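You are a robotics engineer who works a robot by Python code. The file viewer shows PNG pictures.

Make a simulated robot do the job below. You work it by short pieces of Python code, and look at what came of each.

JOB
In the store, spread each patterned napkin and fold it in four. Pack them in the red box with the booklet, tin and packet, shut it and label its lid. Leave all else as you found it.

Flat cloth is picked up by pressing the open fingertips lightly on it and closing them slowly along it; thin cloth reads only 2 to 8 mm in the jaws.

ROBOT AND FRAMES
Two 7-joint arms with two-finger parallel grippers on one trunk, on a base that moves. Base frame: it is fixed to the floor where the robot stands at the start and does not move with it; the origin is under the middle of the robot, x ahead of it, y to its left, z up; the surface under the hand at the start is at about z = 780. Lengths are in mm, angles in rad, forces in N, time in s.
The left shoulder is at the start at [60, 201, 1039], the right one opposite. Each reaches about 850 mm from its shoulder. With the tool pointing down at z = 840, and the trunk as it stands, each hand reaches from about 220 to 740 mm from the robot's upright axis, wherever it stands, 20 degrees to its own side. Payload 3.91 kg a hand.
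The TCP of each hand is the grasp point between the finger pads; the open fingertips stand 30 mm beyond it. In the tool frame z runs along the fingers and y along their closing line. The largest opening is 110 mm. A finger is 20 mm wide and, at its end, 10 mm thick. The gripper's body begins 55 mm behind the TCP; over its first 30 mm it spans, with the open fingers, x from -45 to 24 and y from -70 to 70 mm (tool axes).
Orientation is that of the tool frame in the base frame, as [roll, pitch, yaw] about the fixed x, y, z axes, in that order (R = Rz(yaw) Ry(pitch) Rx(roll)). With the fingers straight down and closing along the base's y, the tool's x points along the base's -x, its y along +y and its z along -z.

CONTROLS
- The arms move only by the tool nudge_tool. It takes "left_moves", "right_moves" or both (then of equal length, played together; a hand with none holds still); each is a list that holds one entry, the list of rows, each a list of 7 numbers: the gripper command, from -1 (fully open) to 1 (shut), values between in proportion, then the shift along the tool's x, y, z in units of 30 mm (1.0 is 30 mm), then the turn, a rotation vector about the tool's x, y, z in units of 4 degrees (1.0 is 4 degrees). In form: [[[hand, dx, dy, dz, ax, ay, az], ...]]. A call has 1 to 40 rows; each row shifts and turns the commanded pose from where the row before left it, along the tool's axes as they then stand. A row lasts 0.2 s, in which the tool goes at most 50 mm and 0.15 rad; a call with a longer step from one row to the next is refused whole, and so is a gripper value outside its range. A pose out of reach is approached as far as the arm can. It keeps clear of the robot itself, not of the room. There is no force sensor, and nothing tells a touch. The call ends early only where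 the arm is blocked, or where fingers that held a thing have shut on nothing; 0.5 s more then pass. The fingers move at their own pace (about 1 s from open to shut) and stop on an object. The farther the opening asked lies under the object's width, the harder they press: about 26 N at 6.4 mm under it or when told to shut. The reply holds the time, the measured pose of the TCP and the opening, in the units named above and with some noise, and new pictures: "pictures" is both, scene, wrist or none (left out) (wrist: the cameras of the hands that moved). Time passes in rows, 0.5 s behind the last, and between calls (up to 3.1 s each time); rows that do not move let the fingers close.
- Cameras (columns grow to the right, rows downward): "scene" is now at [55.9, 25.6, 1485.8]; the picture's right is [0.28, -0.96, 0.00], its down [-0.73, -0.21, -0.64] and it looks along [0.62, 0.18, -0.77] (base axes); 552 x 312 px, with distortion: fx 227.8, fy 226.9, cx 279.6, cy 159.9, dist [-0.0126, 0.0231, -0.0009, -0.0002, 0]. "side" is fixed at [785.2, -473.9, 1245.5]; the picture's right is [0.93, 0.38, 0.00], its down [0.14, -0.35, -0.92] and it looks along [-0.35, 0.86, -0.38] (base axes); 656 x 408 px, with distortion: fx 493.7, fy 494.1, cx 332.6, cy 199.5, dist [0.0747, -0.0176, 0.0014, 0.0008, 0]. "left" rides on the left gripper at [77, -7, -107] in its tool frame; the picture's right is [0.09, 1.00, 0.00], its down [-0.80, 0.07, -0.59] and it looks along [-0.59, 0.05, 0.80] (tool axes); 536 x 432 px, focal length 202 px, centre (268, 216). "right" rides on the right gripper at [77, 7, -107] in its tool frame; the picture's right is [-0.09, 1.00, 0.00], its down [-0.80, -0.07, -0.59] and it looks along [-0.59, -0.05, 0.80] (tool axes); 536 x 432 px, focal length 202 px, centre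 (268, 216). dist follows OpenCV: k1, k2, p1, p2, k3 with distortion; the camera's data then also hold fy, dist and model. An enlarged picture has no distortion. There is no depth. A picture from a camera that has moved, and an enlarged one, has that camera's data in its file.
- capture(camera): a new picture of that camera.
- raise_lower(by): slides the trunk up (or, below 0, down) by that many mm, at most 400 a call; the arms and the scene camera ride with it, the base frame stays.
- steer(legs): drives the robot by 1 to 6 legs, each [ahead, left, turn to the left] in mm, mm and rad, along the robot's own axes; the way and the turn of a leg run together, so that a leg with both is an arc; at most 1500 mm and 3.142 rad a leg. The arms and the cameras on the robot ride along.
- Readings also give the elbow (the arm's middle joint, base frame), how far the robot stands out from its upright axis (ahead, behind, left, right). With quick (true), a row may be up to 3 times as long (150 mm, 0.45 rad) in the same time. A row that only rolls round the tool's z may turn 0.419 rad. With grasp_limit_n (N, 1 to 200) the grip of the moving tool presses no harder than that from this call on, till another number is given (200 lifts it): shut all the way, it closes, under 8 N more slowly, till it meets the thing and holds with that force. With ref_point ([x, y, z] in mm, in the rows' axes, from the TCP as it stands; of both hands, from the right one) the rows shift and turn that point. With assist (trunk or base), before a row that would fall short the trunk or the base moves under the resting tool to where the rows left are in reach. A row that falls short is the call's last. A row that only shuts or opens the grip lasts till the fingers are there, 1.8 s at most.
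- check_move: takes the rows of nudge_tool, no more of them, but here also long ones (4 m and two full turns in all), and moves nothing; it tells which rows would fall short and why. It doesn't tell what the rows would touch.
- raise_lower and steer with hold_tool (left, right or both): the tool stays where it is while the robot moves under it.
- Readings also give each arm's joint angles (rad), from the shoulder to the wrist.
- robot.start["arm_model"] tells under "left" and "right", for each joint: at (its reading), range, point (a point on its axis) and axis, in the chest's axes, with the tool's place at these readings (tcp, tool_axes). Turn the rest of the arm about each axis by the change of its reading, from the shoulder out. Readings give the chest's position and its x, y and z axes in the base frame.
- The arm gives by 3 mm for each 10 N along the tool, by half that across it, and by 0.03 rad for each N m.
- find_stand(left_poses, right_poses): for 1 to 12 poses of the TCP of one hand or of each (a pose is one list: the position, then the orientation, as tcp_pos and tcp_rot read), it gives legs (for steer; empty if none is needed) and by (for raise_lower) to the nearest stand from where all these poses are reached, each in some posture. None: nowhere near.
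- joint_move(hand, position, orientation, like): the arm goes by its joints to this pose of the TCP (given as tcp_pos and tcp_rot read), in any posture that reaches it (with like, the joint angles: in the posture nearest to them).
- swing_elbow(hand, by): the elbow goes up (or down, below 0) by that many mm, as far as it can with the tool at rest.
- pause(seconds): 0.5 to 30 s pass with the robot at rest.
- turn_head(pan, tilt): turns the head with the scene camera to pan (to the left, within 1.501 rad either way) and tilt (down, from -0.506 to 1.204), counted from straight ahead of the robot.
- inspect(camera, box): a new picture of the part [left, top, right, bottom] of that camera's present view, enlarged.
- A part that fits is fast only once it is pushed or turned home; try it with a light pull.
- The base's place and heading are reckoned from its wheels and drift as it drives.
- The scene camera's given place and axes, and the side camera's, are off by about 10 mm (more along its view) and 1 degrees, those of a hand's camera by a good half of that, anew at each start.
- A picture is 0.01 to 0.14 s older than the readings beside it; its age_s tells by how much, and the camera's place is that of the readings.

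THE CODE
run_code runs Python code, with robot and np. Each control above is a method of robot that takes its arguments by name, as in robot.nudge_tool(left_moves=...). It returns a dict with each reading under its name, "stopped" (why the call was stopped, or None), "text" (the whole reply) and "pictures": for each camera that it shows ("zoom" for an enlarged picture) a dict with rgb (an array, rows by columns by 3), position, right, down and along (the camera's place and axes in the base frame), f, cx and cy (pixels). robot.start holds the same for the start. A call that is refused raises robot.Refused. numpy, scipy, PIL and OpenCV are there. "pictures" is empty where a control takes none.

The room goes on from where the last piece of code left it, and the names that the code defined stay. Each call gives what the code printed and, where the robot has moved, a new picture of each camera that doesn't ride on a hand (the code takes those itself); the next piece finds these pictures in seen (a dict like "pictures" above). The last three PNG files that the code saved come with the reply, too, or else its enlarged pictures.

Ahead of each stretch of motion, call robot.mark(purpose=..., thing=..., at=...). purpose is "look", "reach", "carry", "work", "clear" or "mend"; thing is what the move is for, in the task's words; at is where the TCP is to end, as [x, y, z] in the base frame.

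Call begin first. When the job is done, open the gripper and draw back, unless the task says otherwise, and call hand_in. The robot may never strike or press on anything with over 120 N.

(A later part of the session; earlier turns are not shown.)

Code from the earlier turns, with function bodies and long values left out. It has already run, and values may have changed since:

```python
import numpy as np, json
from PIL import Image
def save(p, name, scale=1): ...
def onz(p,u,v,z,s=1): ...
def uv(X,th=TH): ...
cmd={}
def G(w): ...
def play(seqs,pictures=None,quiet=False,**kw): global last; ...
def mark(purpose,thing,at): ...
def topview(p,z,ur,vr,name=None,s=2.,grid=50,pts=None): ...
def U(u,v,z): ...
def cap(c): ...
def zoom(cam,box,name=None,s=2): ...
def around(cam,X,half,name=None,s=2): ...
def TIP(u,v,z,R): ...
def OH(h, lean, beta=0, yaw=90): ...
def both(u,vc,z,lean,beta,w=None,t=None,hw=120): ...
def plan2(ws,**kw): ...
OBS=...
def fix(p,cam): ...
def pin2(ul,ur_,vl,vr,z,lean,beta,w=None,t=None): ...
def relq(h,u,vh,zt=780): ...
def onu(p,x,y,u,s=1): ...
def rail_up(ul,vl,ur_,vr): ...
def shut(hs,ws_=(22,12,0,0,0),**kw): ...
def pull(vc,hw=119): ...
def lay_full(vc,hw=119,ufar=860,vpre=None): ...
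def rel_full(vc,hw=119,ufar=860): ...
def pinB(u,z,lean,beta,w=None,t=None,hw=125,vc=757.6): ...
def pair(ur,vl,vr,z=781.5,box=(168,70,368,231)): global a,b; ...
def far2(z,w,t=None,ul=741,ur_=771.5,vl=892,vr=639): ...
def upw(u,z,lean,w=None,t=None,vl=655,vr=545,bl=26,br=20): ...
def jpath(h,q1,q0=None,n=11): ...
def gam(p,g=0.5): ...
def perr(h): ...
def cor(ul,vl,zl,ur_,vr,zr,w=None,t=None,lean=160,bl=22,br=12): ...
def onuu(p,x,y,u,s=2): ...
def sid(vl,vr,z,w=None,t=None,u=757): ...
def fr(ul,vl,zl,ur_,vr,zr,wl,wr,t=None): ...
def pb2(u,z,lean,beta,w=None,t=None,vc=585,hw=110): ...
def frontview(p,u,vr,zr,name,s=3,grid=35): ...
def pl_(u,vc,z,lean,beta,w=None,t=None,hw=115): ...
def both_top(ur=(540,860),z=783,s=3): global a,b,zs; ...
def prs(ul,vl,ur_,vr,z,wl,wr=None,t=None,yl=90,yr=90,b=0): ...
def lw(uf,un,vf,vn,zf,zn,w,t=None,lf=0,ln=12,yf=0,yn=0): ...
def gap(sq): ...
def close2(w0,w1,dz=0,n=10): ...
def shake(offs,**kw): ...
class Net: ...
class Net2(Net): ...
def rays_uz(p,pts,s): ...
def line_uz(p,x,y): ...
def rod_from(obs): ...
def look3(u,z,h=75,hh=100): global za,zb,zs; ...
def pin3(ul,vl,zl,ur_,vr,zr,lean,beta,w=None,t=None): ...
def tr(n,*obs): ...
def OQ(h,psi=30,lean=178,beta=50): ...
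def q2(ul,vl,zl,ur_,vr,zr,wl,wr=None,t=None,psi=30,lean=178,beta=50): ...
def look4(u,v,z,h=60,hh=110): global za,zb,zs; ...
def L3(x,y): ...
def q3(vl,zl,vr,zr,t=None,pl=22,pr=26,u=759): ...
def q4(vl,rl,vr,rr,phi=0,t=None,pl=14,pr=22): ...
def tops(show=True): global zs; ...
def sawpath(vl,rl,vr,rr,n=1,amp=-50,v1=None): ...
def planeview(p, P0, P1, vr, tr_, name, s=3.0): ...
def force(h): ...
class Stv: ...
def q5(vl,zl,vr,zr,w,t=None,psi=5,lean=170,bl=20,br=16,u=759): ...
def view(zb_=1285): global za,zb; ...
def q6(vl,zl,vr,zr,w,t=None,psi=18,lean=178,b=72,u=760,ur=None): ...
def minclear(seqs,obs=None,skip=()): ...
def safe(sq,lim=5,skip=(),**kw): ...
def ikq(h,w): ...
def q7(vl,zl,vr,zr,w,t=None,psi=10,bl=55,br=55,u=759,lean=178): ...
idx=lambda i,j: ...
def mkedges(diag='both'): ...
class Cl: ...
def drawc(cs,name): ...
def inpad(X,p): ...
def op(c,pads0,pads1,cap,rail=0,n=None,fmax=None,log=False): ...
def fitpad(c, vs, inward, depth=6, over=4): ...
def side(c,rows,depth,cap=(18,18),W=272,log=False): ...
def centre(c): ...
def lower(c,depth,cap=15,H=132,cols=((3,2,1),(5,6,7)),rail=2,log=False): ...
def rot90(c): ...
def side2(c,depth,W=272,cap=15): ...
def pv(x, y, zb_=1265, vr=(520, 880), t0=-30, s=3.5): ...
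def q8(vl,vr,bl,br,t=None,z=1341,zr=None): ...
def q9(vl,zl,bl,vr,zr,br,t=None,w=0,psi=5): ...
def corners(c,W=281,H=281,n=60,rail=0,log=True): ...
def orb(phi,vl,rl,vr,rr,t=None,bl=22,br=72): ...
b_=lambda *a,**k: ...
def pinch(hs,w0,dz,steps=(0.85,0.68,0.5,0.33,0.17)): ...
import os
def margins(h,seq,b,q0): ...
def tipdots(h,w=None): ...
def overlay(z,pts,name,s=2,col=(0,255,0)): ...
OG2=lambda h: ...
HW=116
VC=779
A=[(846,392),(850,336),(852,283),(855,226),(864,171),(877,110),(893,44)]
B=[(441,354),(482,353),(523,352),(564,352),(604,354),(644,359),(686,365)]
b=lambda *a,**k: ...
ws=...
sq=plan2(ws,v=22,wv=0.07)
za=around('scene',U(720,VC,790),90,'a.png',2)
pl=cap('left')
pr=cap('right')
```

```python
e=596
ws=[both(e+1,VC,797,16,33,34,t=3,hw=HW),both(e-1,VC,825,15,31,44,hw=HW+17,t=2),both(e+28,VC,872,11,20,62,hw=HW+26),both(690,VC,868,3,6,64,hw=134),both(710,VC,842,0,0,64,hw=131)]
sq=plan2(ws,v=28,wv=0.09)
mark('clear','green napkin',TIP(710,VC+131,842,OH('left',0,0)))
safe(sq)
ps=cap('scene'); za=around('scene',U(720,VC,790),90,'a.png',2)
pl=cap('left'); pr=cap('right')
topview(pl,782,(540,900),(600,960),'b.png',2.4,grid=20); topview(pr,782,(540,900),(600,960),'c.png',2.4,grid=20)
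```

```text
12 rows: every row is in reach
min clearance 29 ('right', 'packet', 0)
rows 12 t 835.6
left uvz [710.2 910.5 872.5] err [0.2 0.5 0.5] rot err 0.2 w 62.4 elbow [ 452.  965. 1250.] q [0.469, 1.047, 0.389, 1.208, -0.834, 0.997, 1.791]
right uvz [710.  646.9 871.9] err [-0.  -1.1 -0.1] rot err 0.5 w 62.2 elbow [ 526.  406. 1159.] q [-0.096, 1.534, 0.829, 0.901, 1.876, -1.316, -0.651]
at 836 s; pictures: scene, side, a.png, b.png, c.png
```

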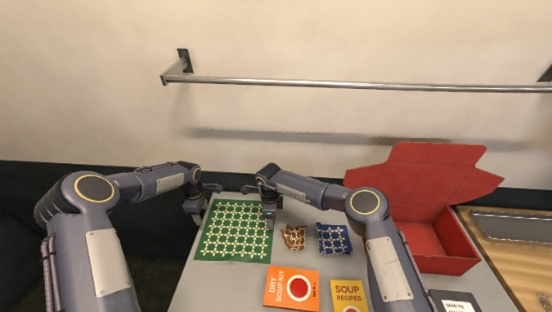

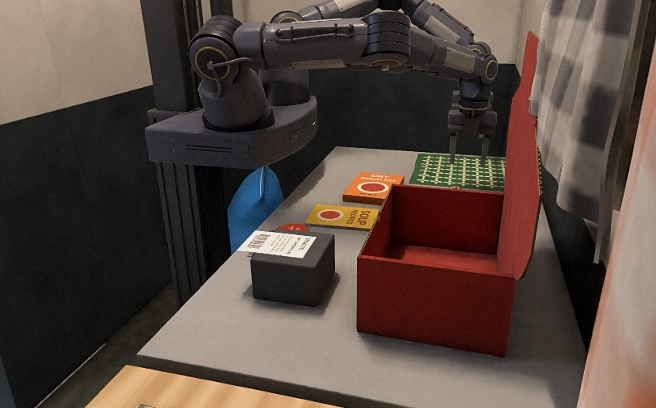

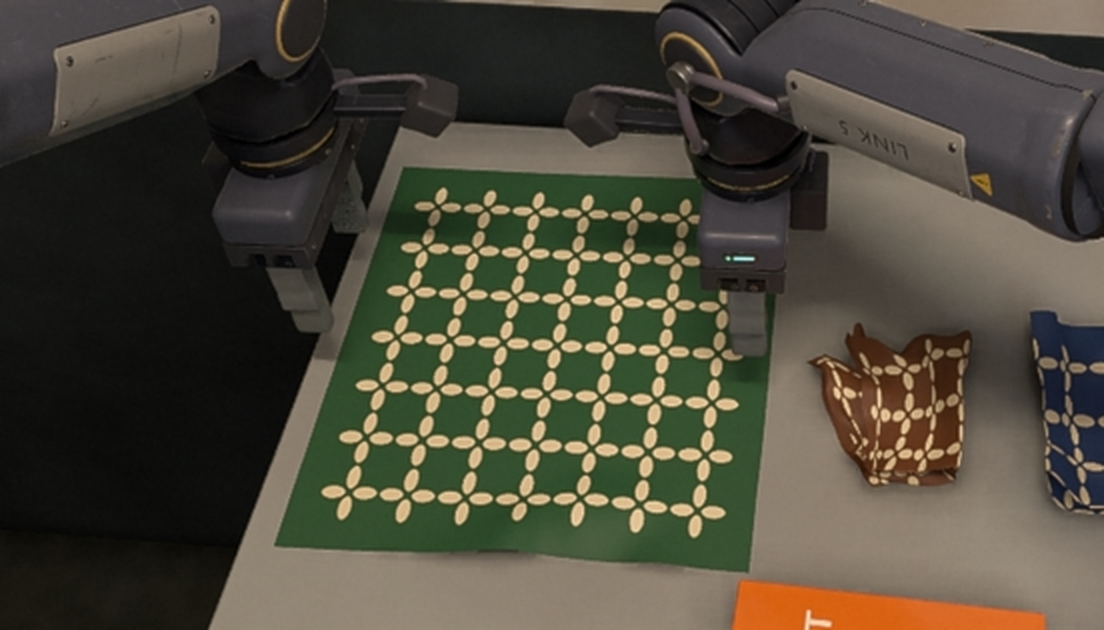

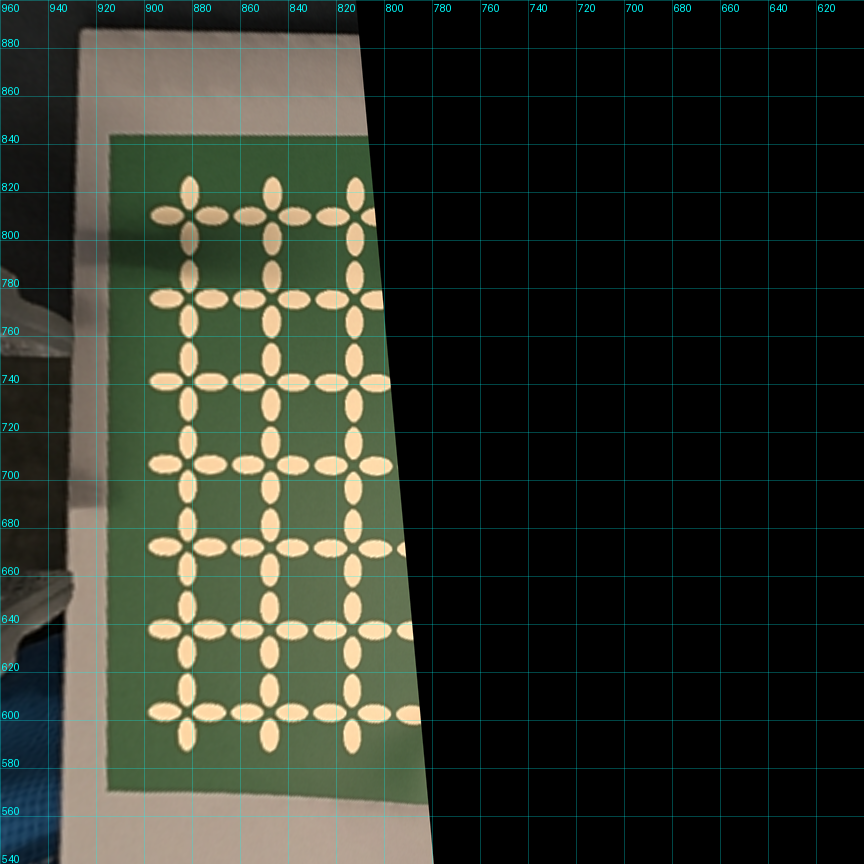

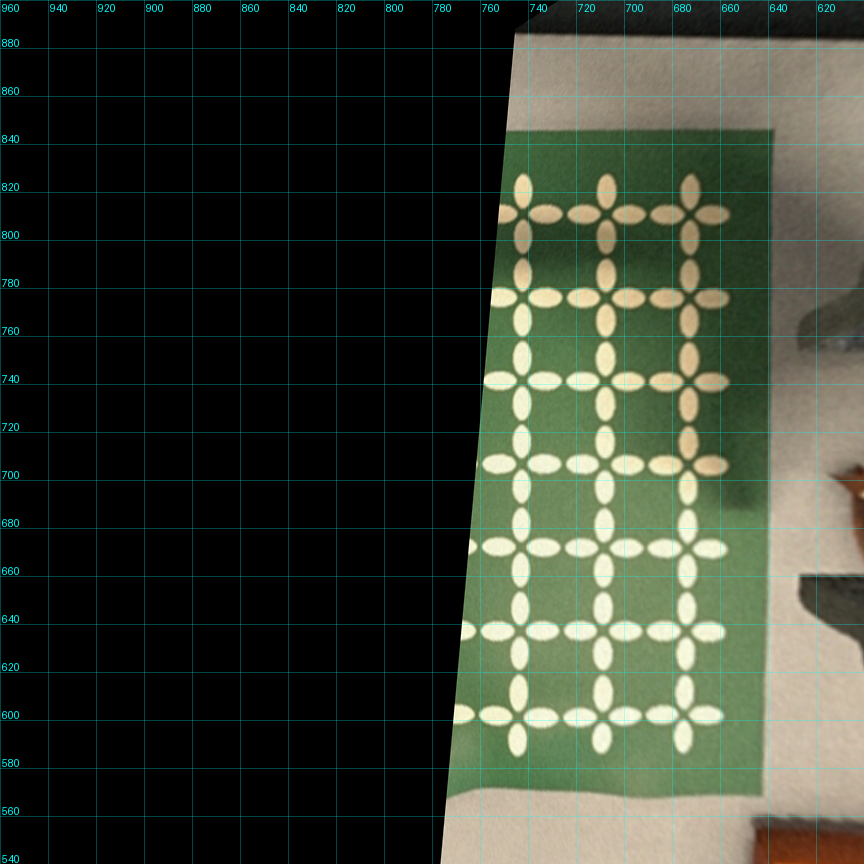

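```python
UC=706.5; VL,VR=906,649.5
ws=[pin2(UC,UC,VL,VR,800,0,0,64),pin2(UC,UC,VL,VR,785,0,0,64,t=1.5),pin2(UC,UC,VL,VR,782,0,0,64,t=1.2)]
sq=plan2(ws,v=25)
mark('reach','green napkin: first fold',TIP(UC,VL,782,OH('left',0,0)))
safe(sq)
print(force('left'),force('right'))
zl=zoom('left',[168,90,368,250],'a.png',2); zr=zoom('right',[168,90,368,250],'b.png',2)
```

```text
5 rows: every row is in reach
min clearance 62 ('right', 'brown', 4)
rows 5 t 836.8
left uvz [706.3 905.8 812.2] err [-0.2 -0.2  0.2] rot err 0.2 w 62.4 elbow [ 465.  965. 1212.] q [0.485, 1.168, 0.363, 1.18, -0.892, 0.906, 1.819]
right uvz [706.8 648.1 812.5] err [ 0.3 -1.4  0.5] rot err 0.2 w 62.2 elbow [ 526.  414. 1125.] q [-0.084, 1.639, 0.791, 0.855, 1.836, -1.227, -0.654]
[-10.   3.  -3.] [  7. -10.   1.]
at 837 s; pictures: scene, side, a.png, b.png
```

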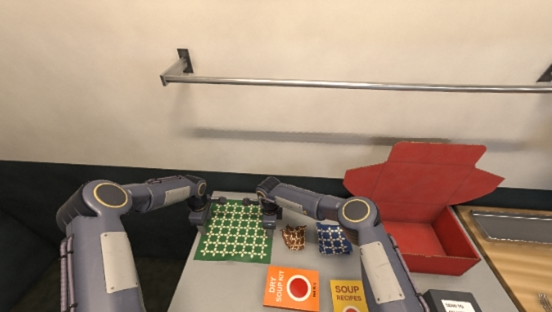

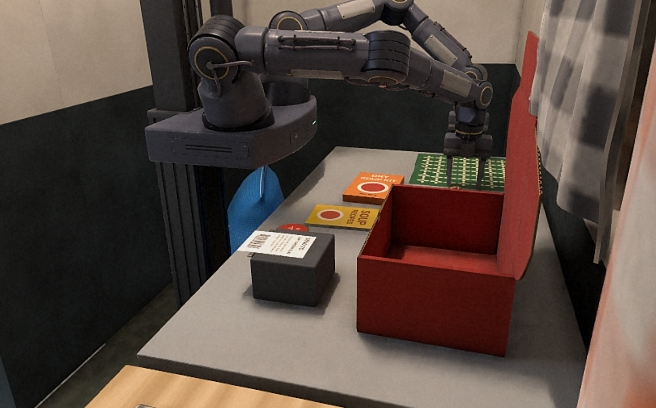

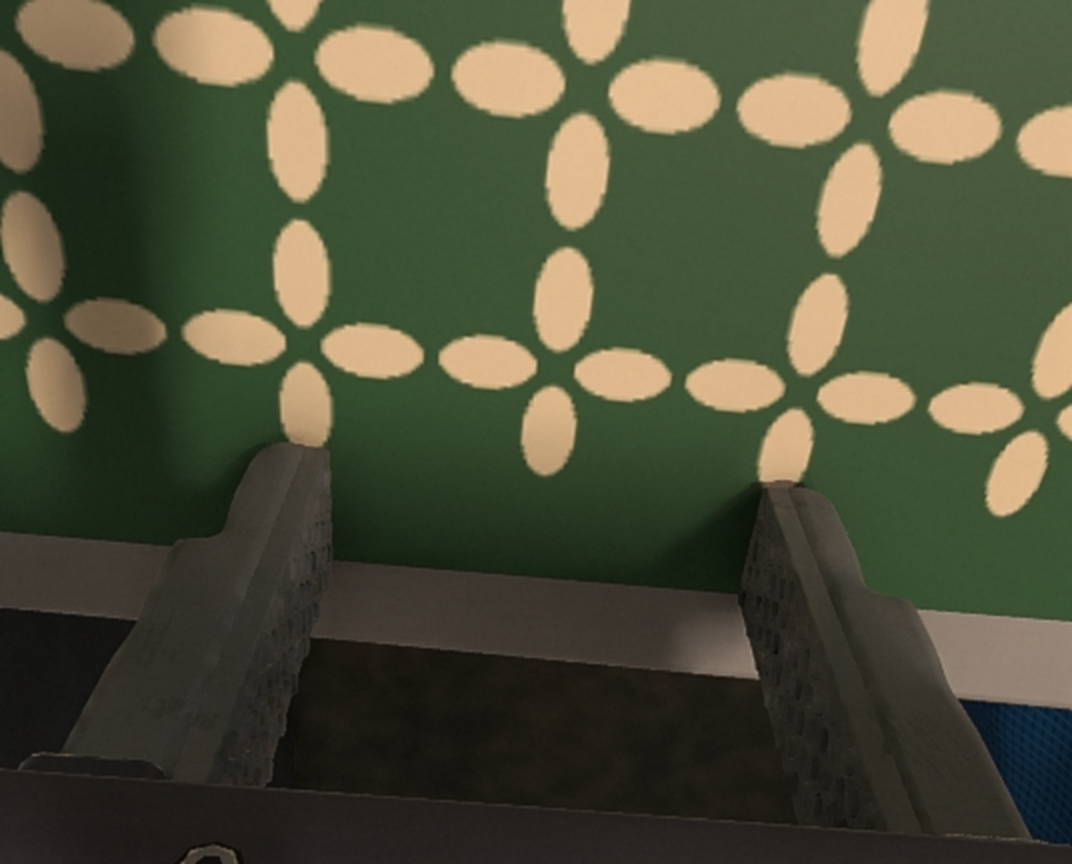

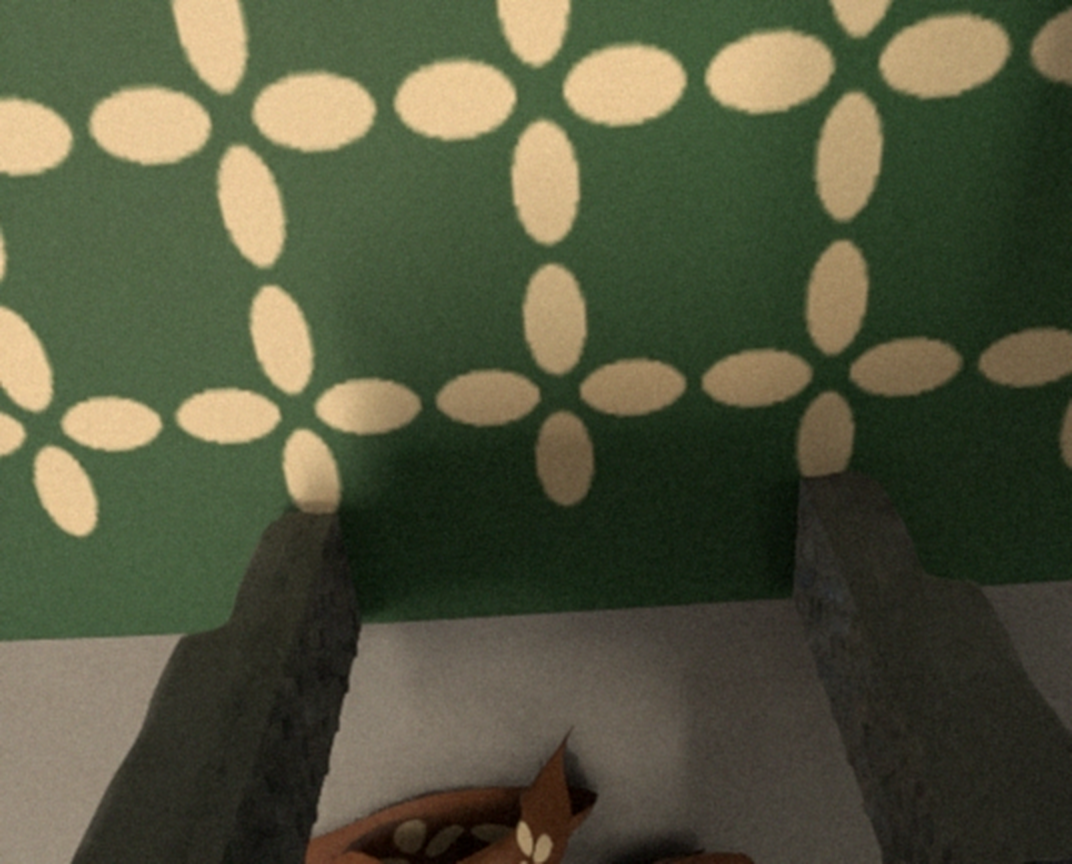

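```python
mark('work','green napkin: first fold',TIP(UC,VL,780,OH('left',0,0)))
seqs={}
for h in ('left','right'):
    p,R=cmd[h]; seqs[h]=[(p+[0,0,-2.0+z],R,G(w)) for w,z in ((64,0),(55,0.03),(45,0.1),(34,0.2))]
play(seqs)
zl=zoom('left',[168,90,368,250],'a.png',2); zr=zoom('right',[168,90,368,250],'b.png',2); za=around('scene',U(720,VC,790),90,'c.png',2)
```

```text
rows 4 t 843.2
left uvz [706.3 906.1 811. ] err [-0.2  0.1  0.8] rot err 0.2 w 34.7 elbow [ 466.  963. 1211.] q [0.483, 1.171, 0.358, 1.175, -0.892, 0.906, 1.819]
right uvz [707.3 648.4 811.4] err [ 0.8 -1.1  1.2] rot err 0.2 w 34.2 elbow [ 525.  415. 1124.] q [-0.086, 1.642, 0.789, 0.85, 1.834, -1.225, -0.656]
at 843 s; pictures: scene, side, a.png, b.png, c.png
```

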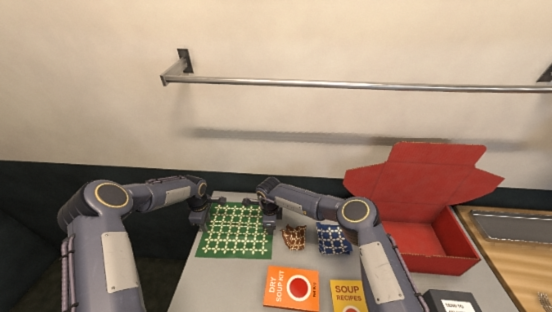

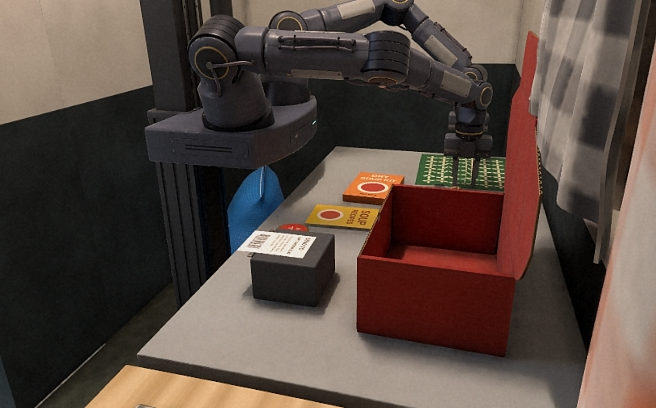

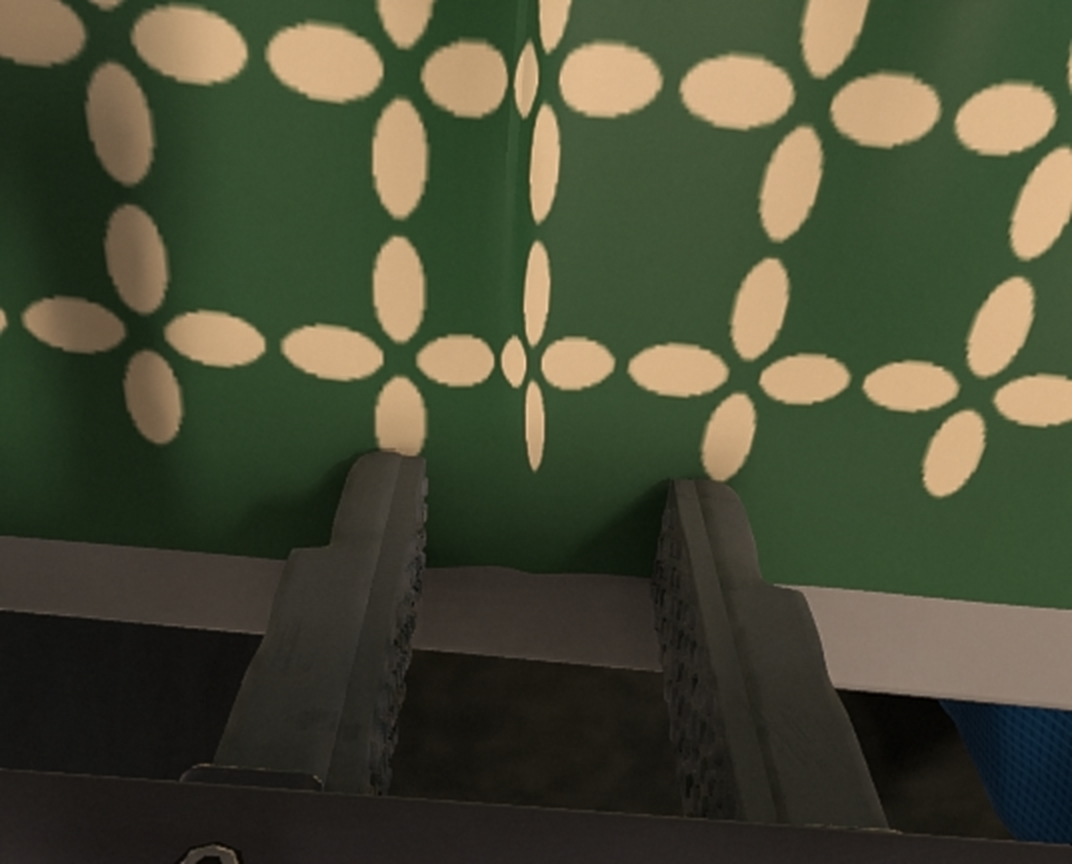

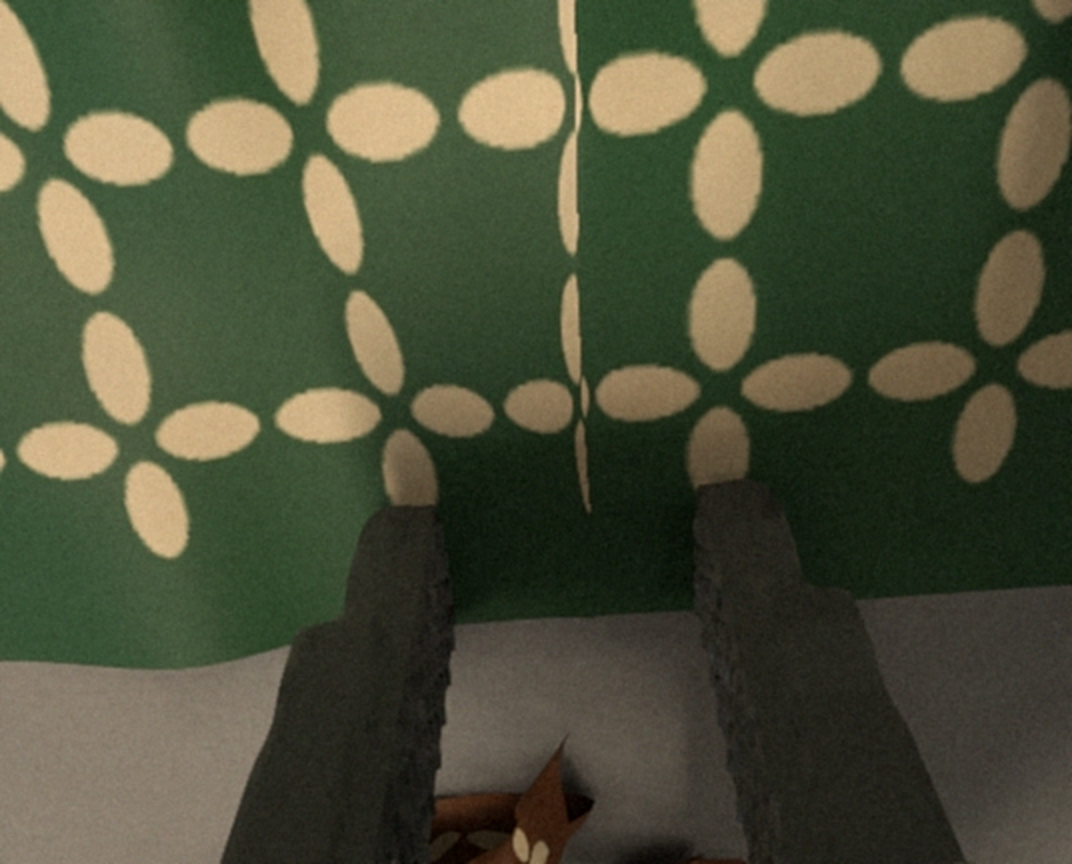

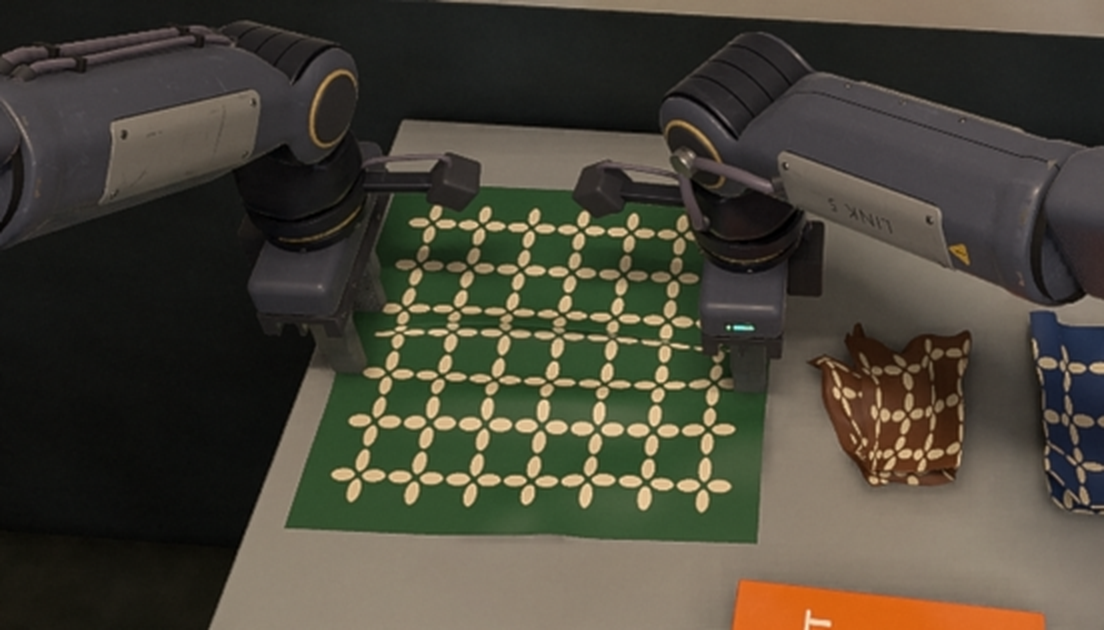

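```python
seqs={}
for h in ('left','right'):
    p,R=cmd[h]; seqs[h]=[(p+[0,0,z],R,G(w)) for w,z in ((22,0.1),(11,0.3),(0,0.6),(0,1.3))]
play(seqs)
zl=zoom('left',[168,90,368,250],'a.png',2); zr=zoom('right',[168,90,368,250],'b.png',2); za=around('scene',U(720,VC,790),90,'c.png',2)
```

```text
rows 4 t 850.9
left uvz [706.9 906.3 811.5] err [ 0.4  0.3 -0. ] rot err 0.3 w 0.0 elbow [ 466.  964. 1211.] q [0.485, 1.169, 0.361, 1.173, -0.887, 0.908, 1.812]
right uvz [706.9 647.8 811.5] err [ 0.4 -1.7 -0. ] rot err 0.3 w 0.0 elbow [ 526.  413. 1124.] q [-0.08, 1.639, 0.792, 0.857, 1.836, -1.222, -0.656]
at 851 s; pictures: scene, side, a.png, b.png, c.png
```

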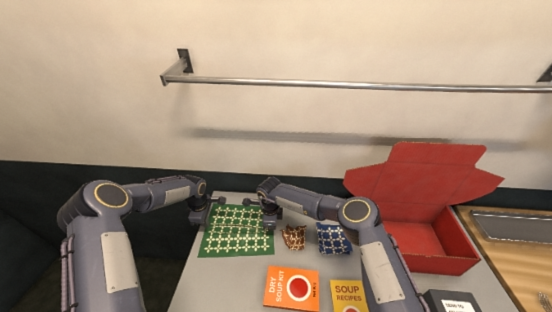

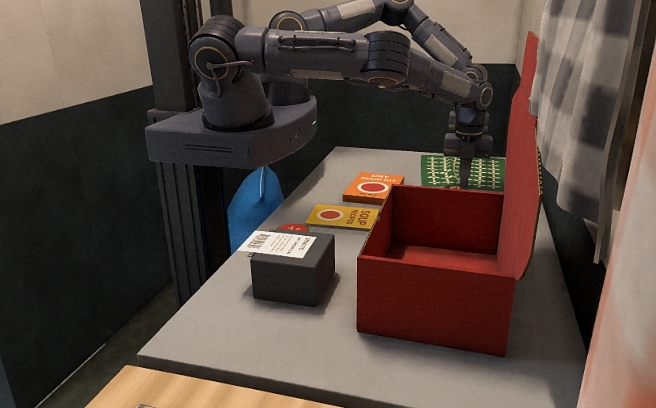

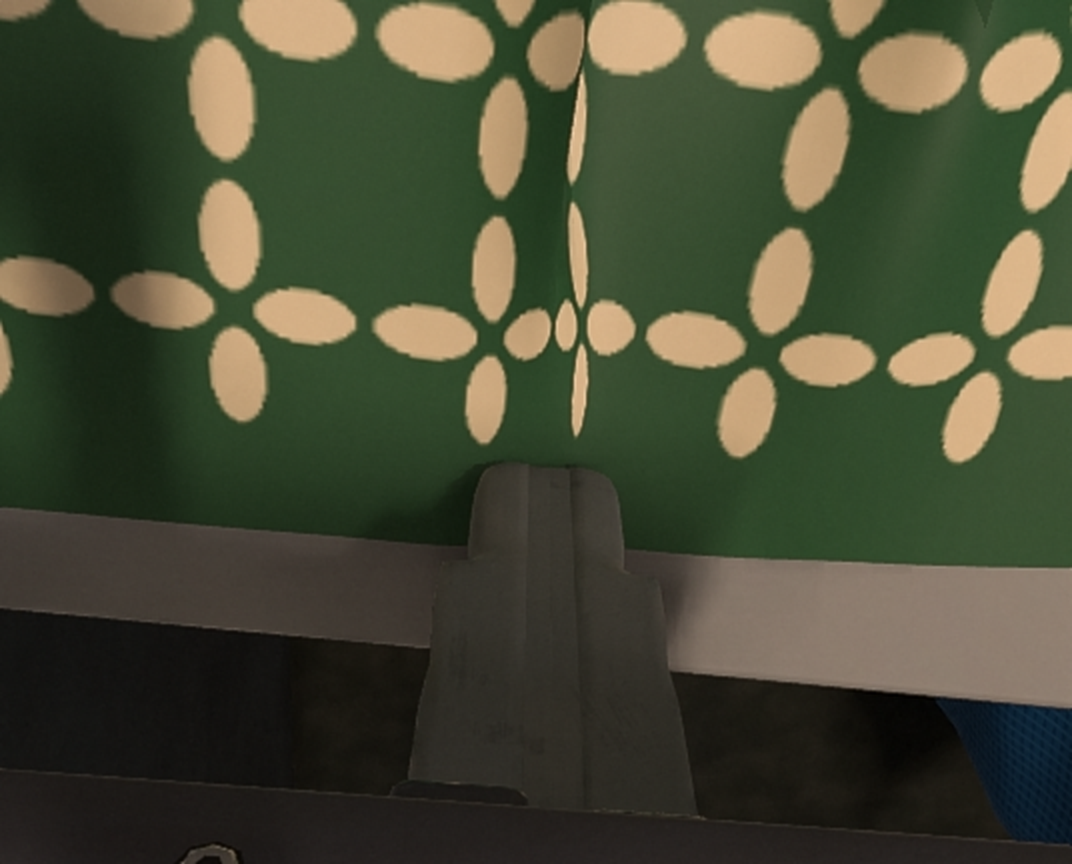

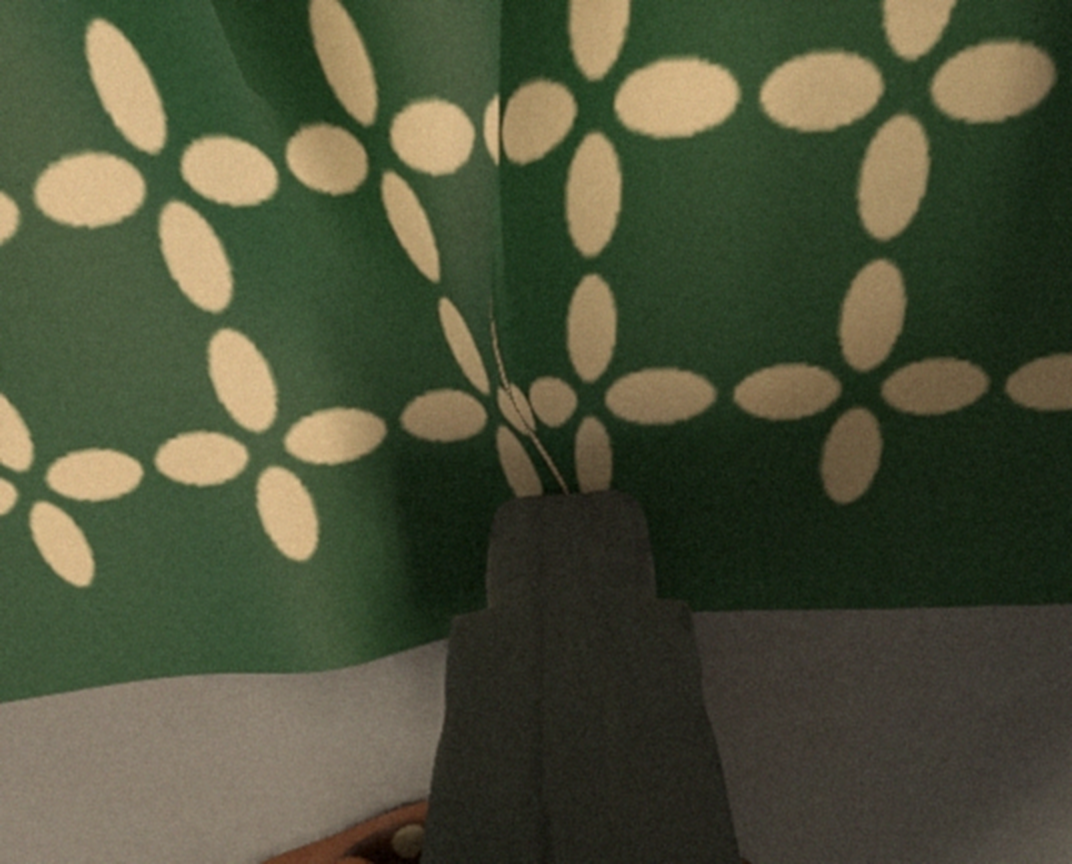

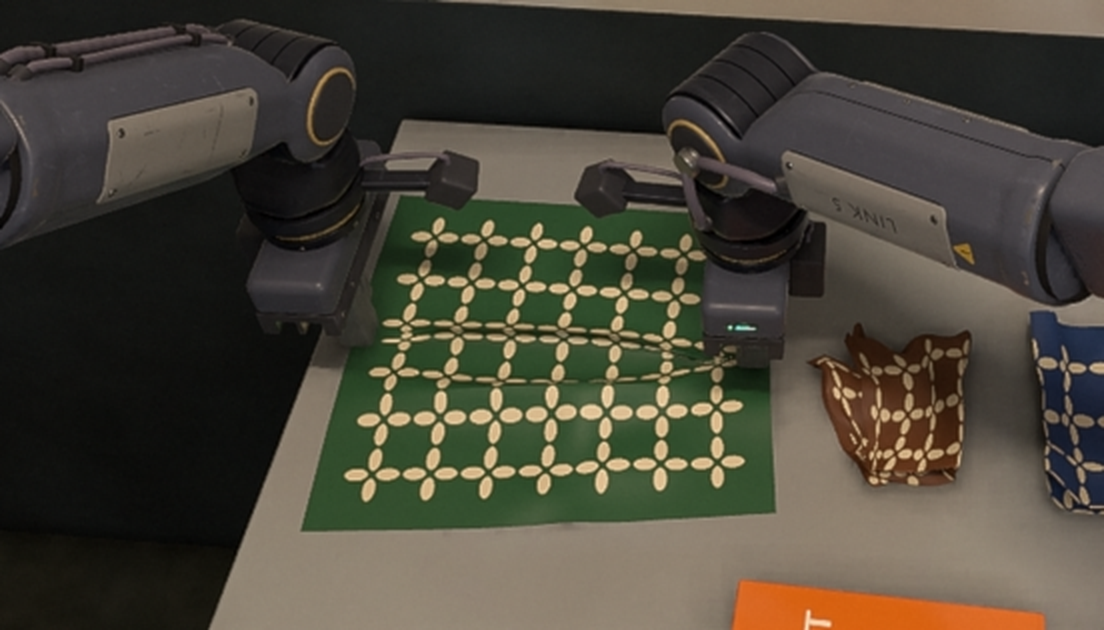

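```python
pl=cap('left'); pr=cap('right'); za=around('scene',U(706,VC,790),50,'a.png',2)
topview(pl,782,(560,860),(780,940),'l.png',3,grid=20); topview(pr,782,(560,860),(620,780),'r.png',3,grid=20)
Image.fromarray(np.hstack([np.array(Image.open('l.png')),np.array(Image.open('r.png'))])).save('b.png')
zs=around('side',U(690,VC,790),55,'c.png',2)
```

```text
at 851 s; pictures: r.png, b.png, c.png
```

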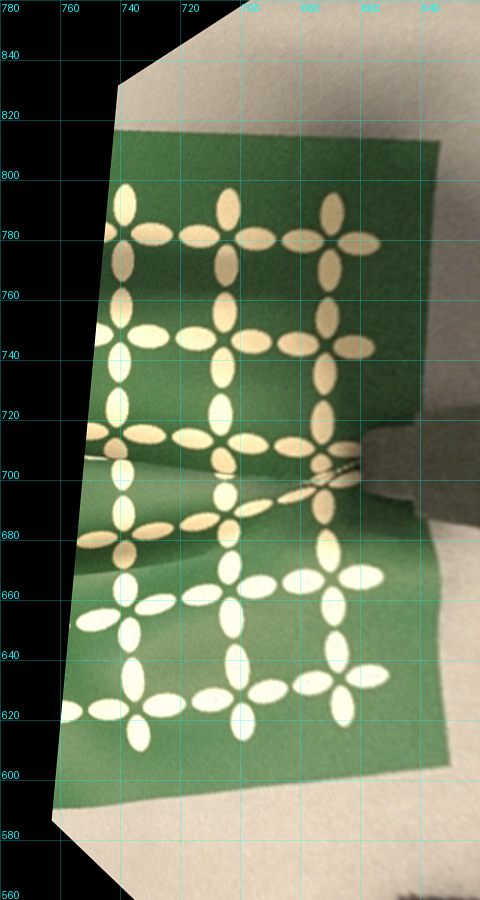

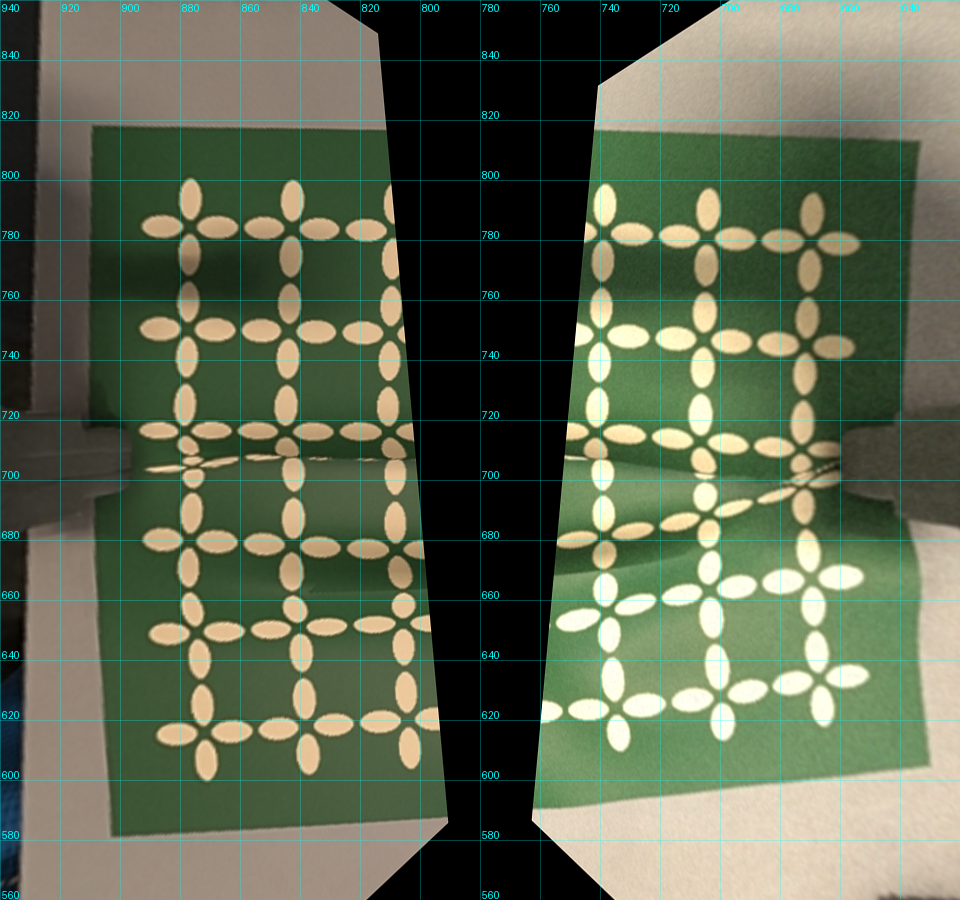

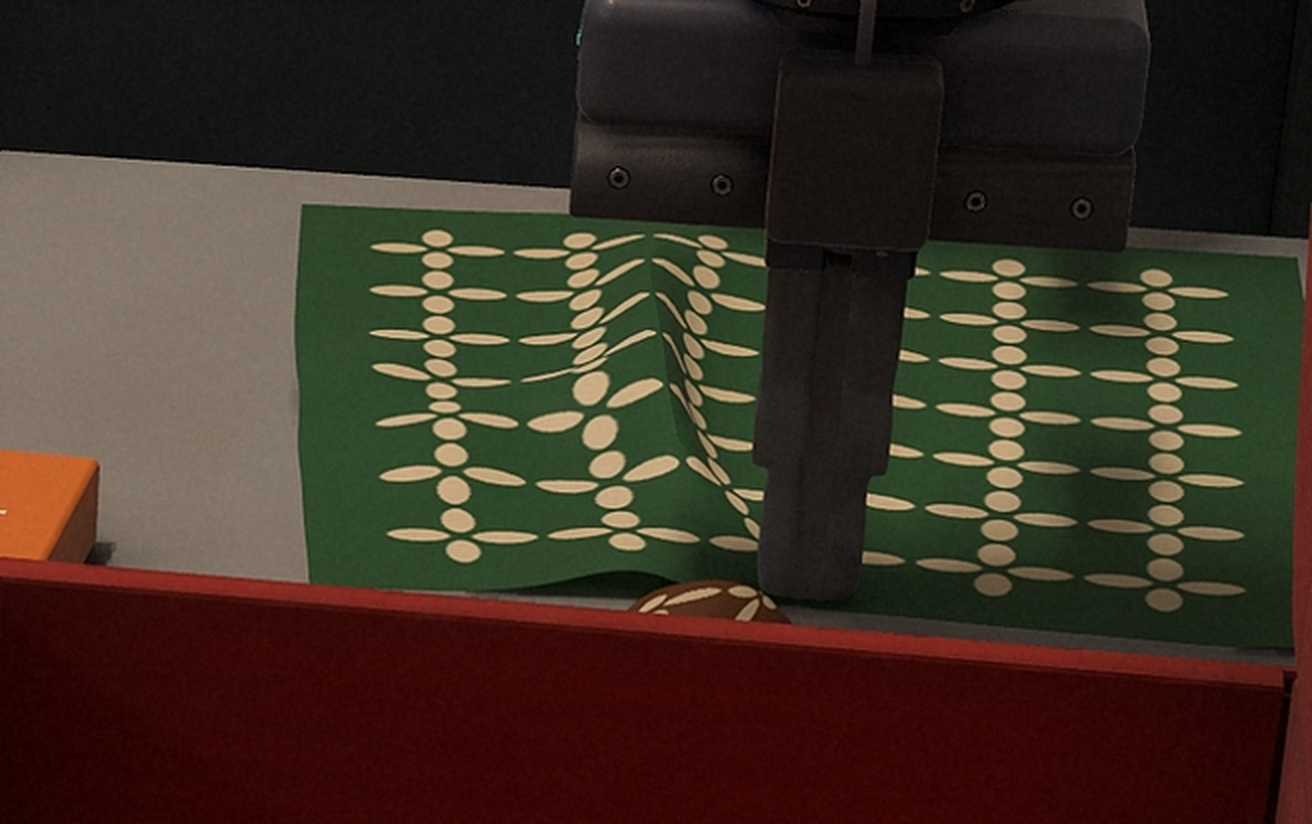

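```python
mark('mend','green napkin: undo the pleat',TIP(UC,VR,780,OH('right',0,0)))
RL,RR=OH('left',0,0),OH('right',0,0)
seqs={'right':[(TIP(UC,VR,z,RR),RR,G(w)) for z,w in ((780,0),(780.03,14),(780,24),(780.03,34))],
      'left':[(TIP(707,903,z,RL),RL,G(w)) for z,w in ((788,0),(789,20),(788,36),(783,36))]}
seqs['left'][0]=(TIP(UC,VL,788,RL),RL,G(0))
play(seqs)
def two(name='b.png',ur=(560,860)):
    global pl,pr
    pl=cap('left'); pr=cap('right')
    a=topview(pl,782,ur,(780,940),'l.png',3,grid=20); b_=topview(pr,782,ur,(620,780),'l2.png',3,grid=20)
    I=np.hstack([np.array(Image.open('l.png')),np.array(Image.open('l2.png'))]); os.remove('l.png'); os.remove('l2.png'); Image.fromarray(I).save(name)
two(); za=around('scene',U(706,VC,790),60,'a.png',2); zs=around('side',U(690,VC,790),55,'c.png',2)
```

```text
rows 4 t 852.2
right uvz [707.2 648.3 811.4] err [ 0.7 -1.2  1.4] rot err 0.1 w 33.6 elbow [ 526.  414. 1124.] q [-0.082, 1.641, 0.791, 0.855, 1.834, -1.222, -0.654]
left uvz [706.4 902.7 813.4] err [-0.6 -0.3  0.4] rot err 0.3 w 36.1 elbow [ 466.  963. 1214.] q [0.48, 1.162, 0.356, 1.189, -0.885, 0.895, 1.822]
at 852 s; pictures: scene, side, b.png, a.png, c.png
```

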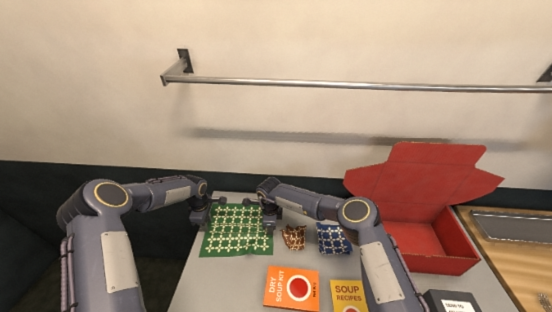

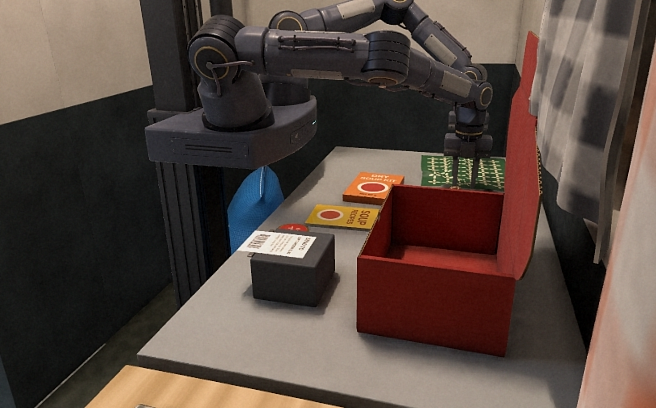

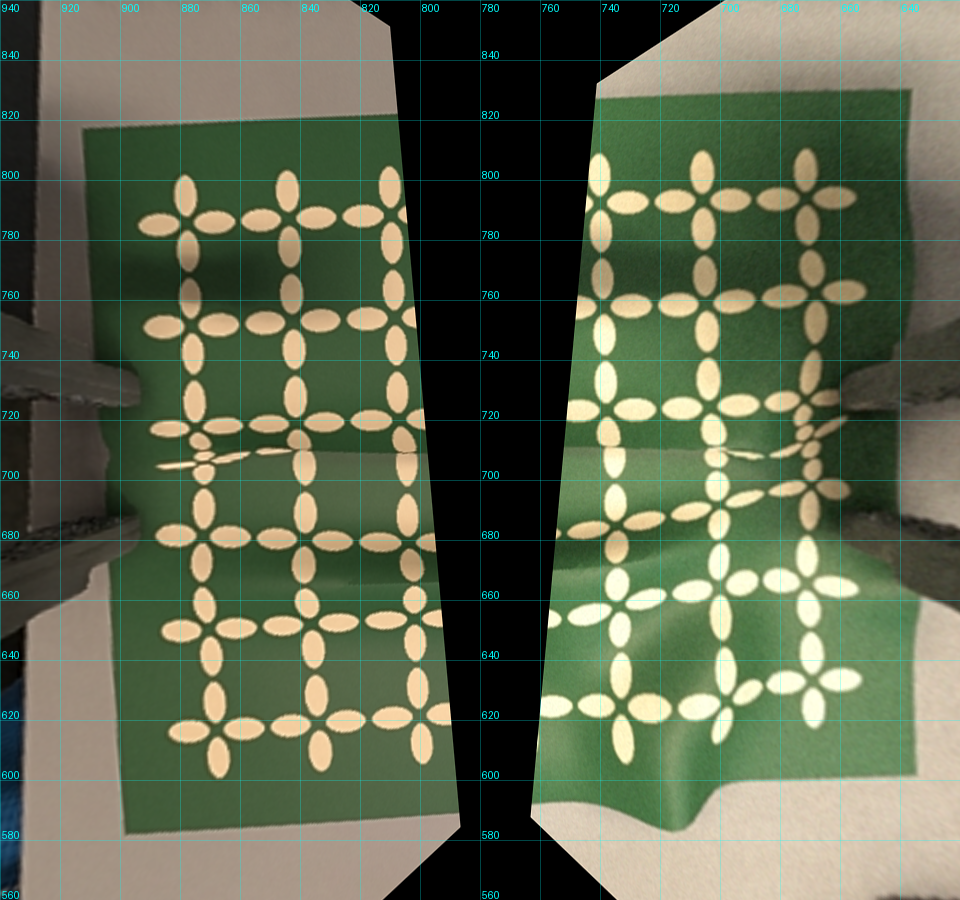

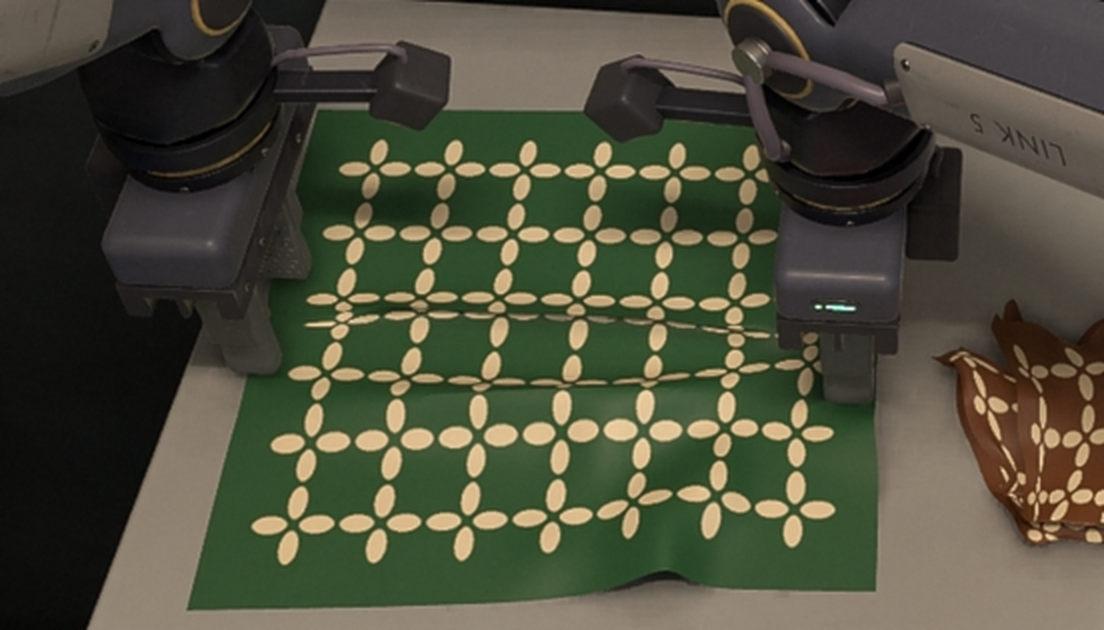

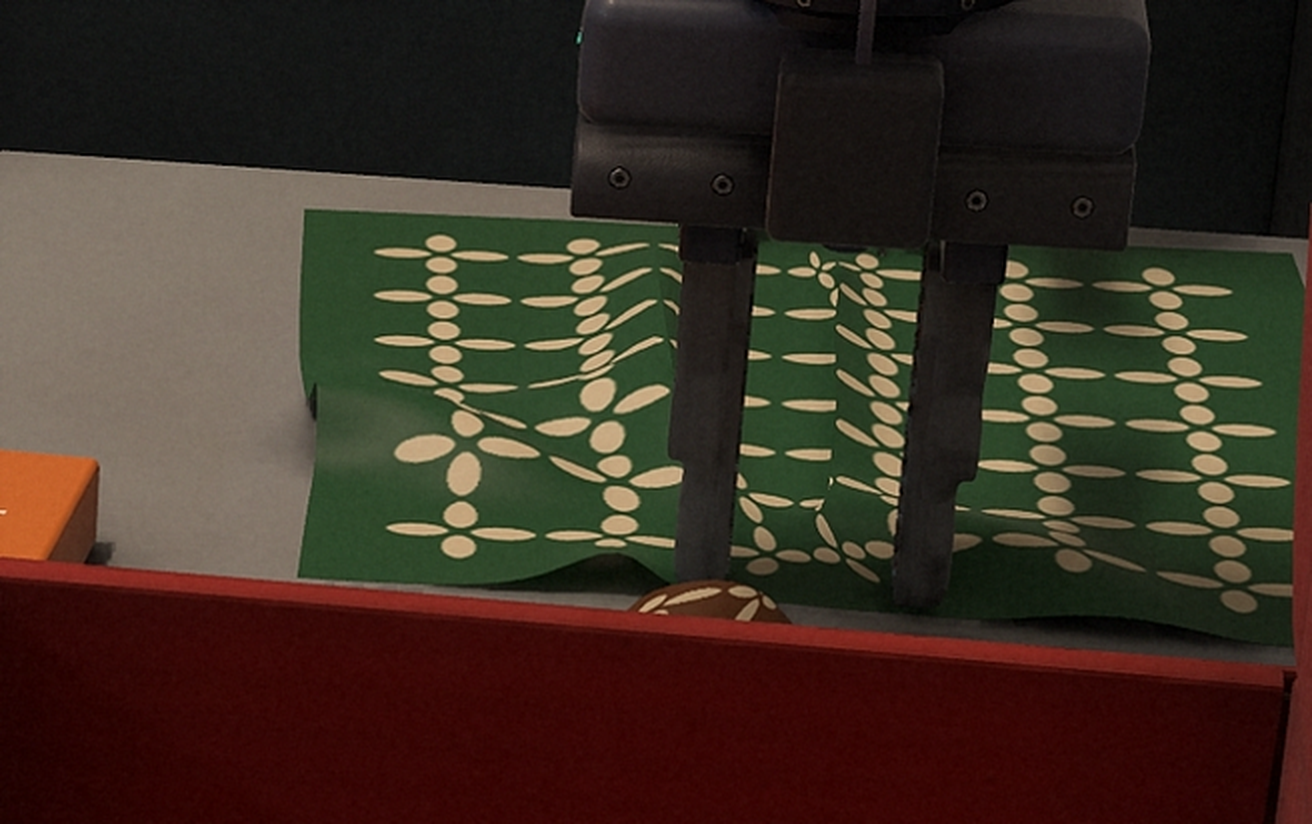

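```python
steps=((783,36,0),(779.3,36,0),(779.33,41,1),(779.3,46,1),(779.33,51,1),(779.3,56,1))
seqs={'left':[(TIP(707,897,z,RL),RL,G(w)) for z,w,_ in steps],
      'right':[(TIP(UC,VR,min(z,780),RR),RR,G(w-2)) for z,w,_ in steps]}
play(seqs)
two(); za=around('scene',U(706,VC,790),60,'a.png',2); zs=around('side',U(690,VC,790),55,'c.png',2)
```

```text
rows 6 t 853.8
left uvz [707.5 896.6 810.8] err [ 0.5 -0.4  1.5] rot err 0.1 w 55.4 elbow [ 470.  959. 1212.] q [0.464, 1.173, 0.349, 1.18, -0.883, 0.897, 1.833]
right uvz [707.4 648.3 811.4] err [ 0.9 -1.2  2.1] rot err 0.1 w 53.2 elbow [ 526.  414. 1124.] q [-0.084, 1.642, 0.791, 0.853, 1.833, -1.222, -0.654]
at 854 s; pictures: scene, side, b.png, a.png, c.png
```

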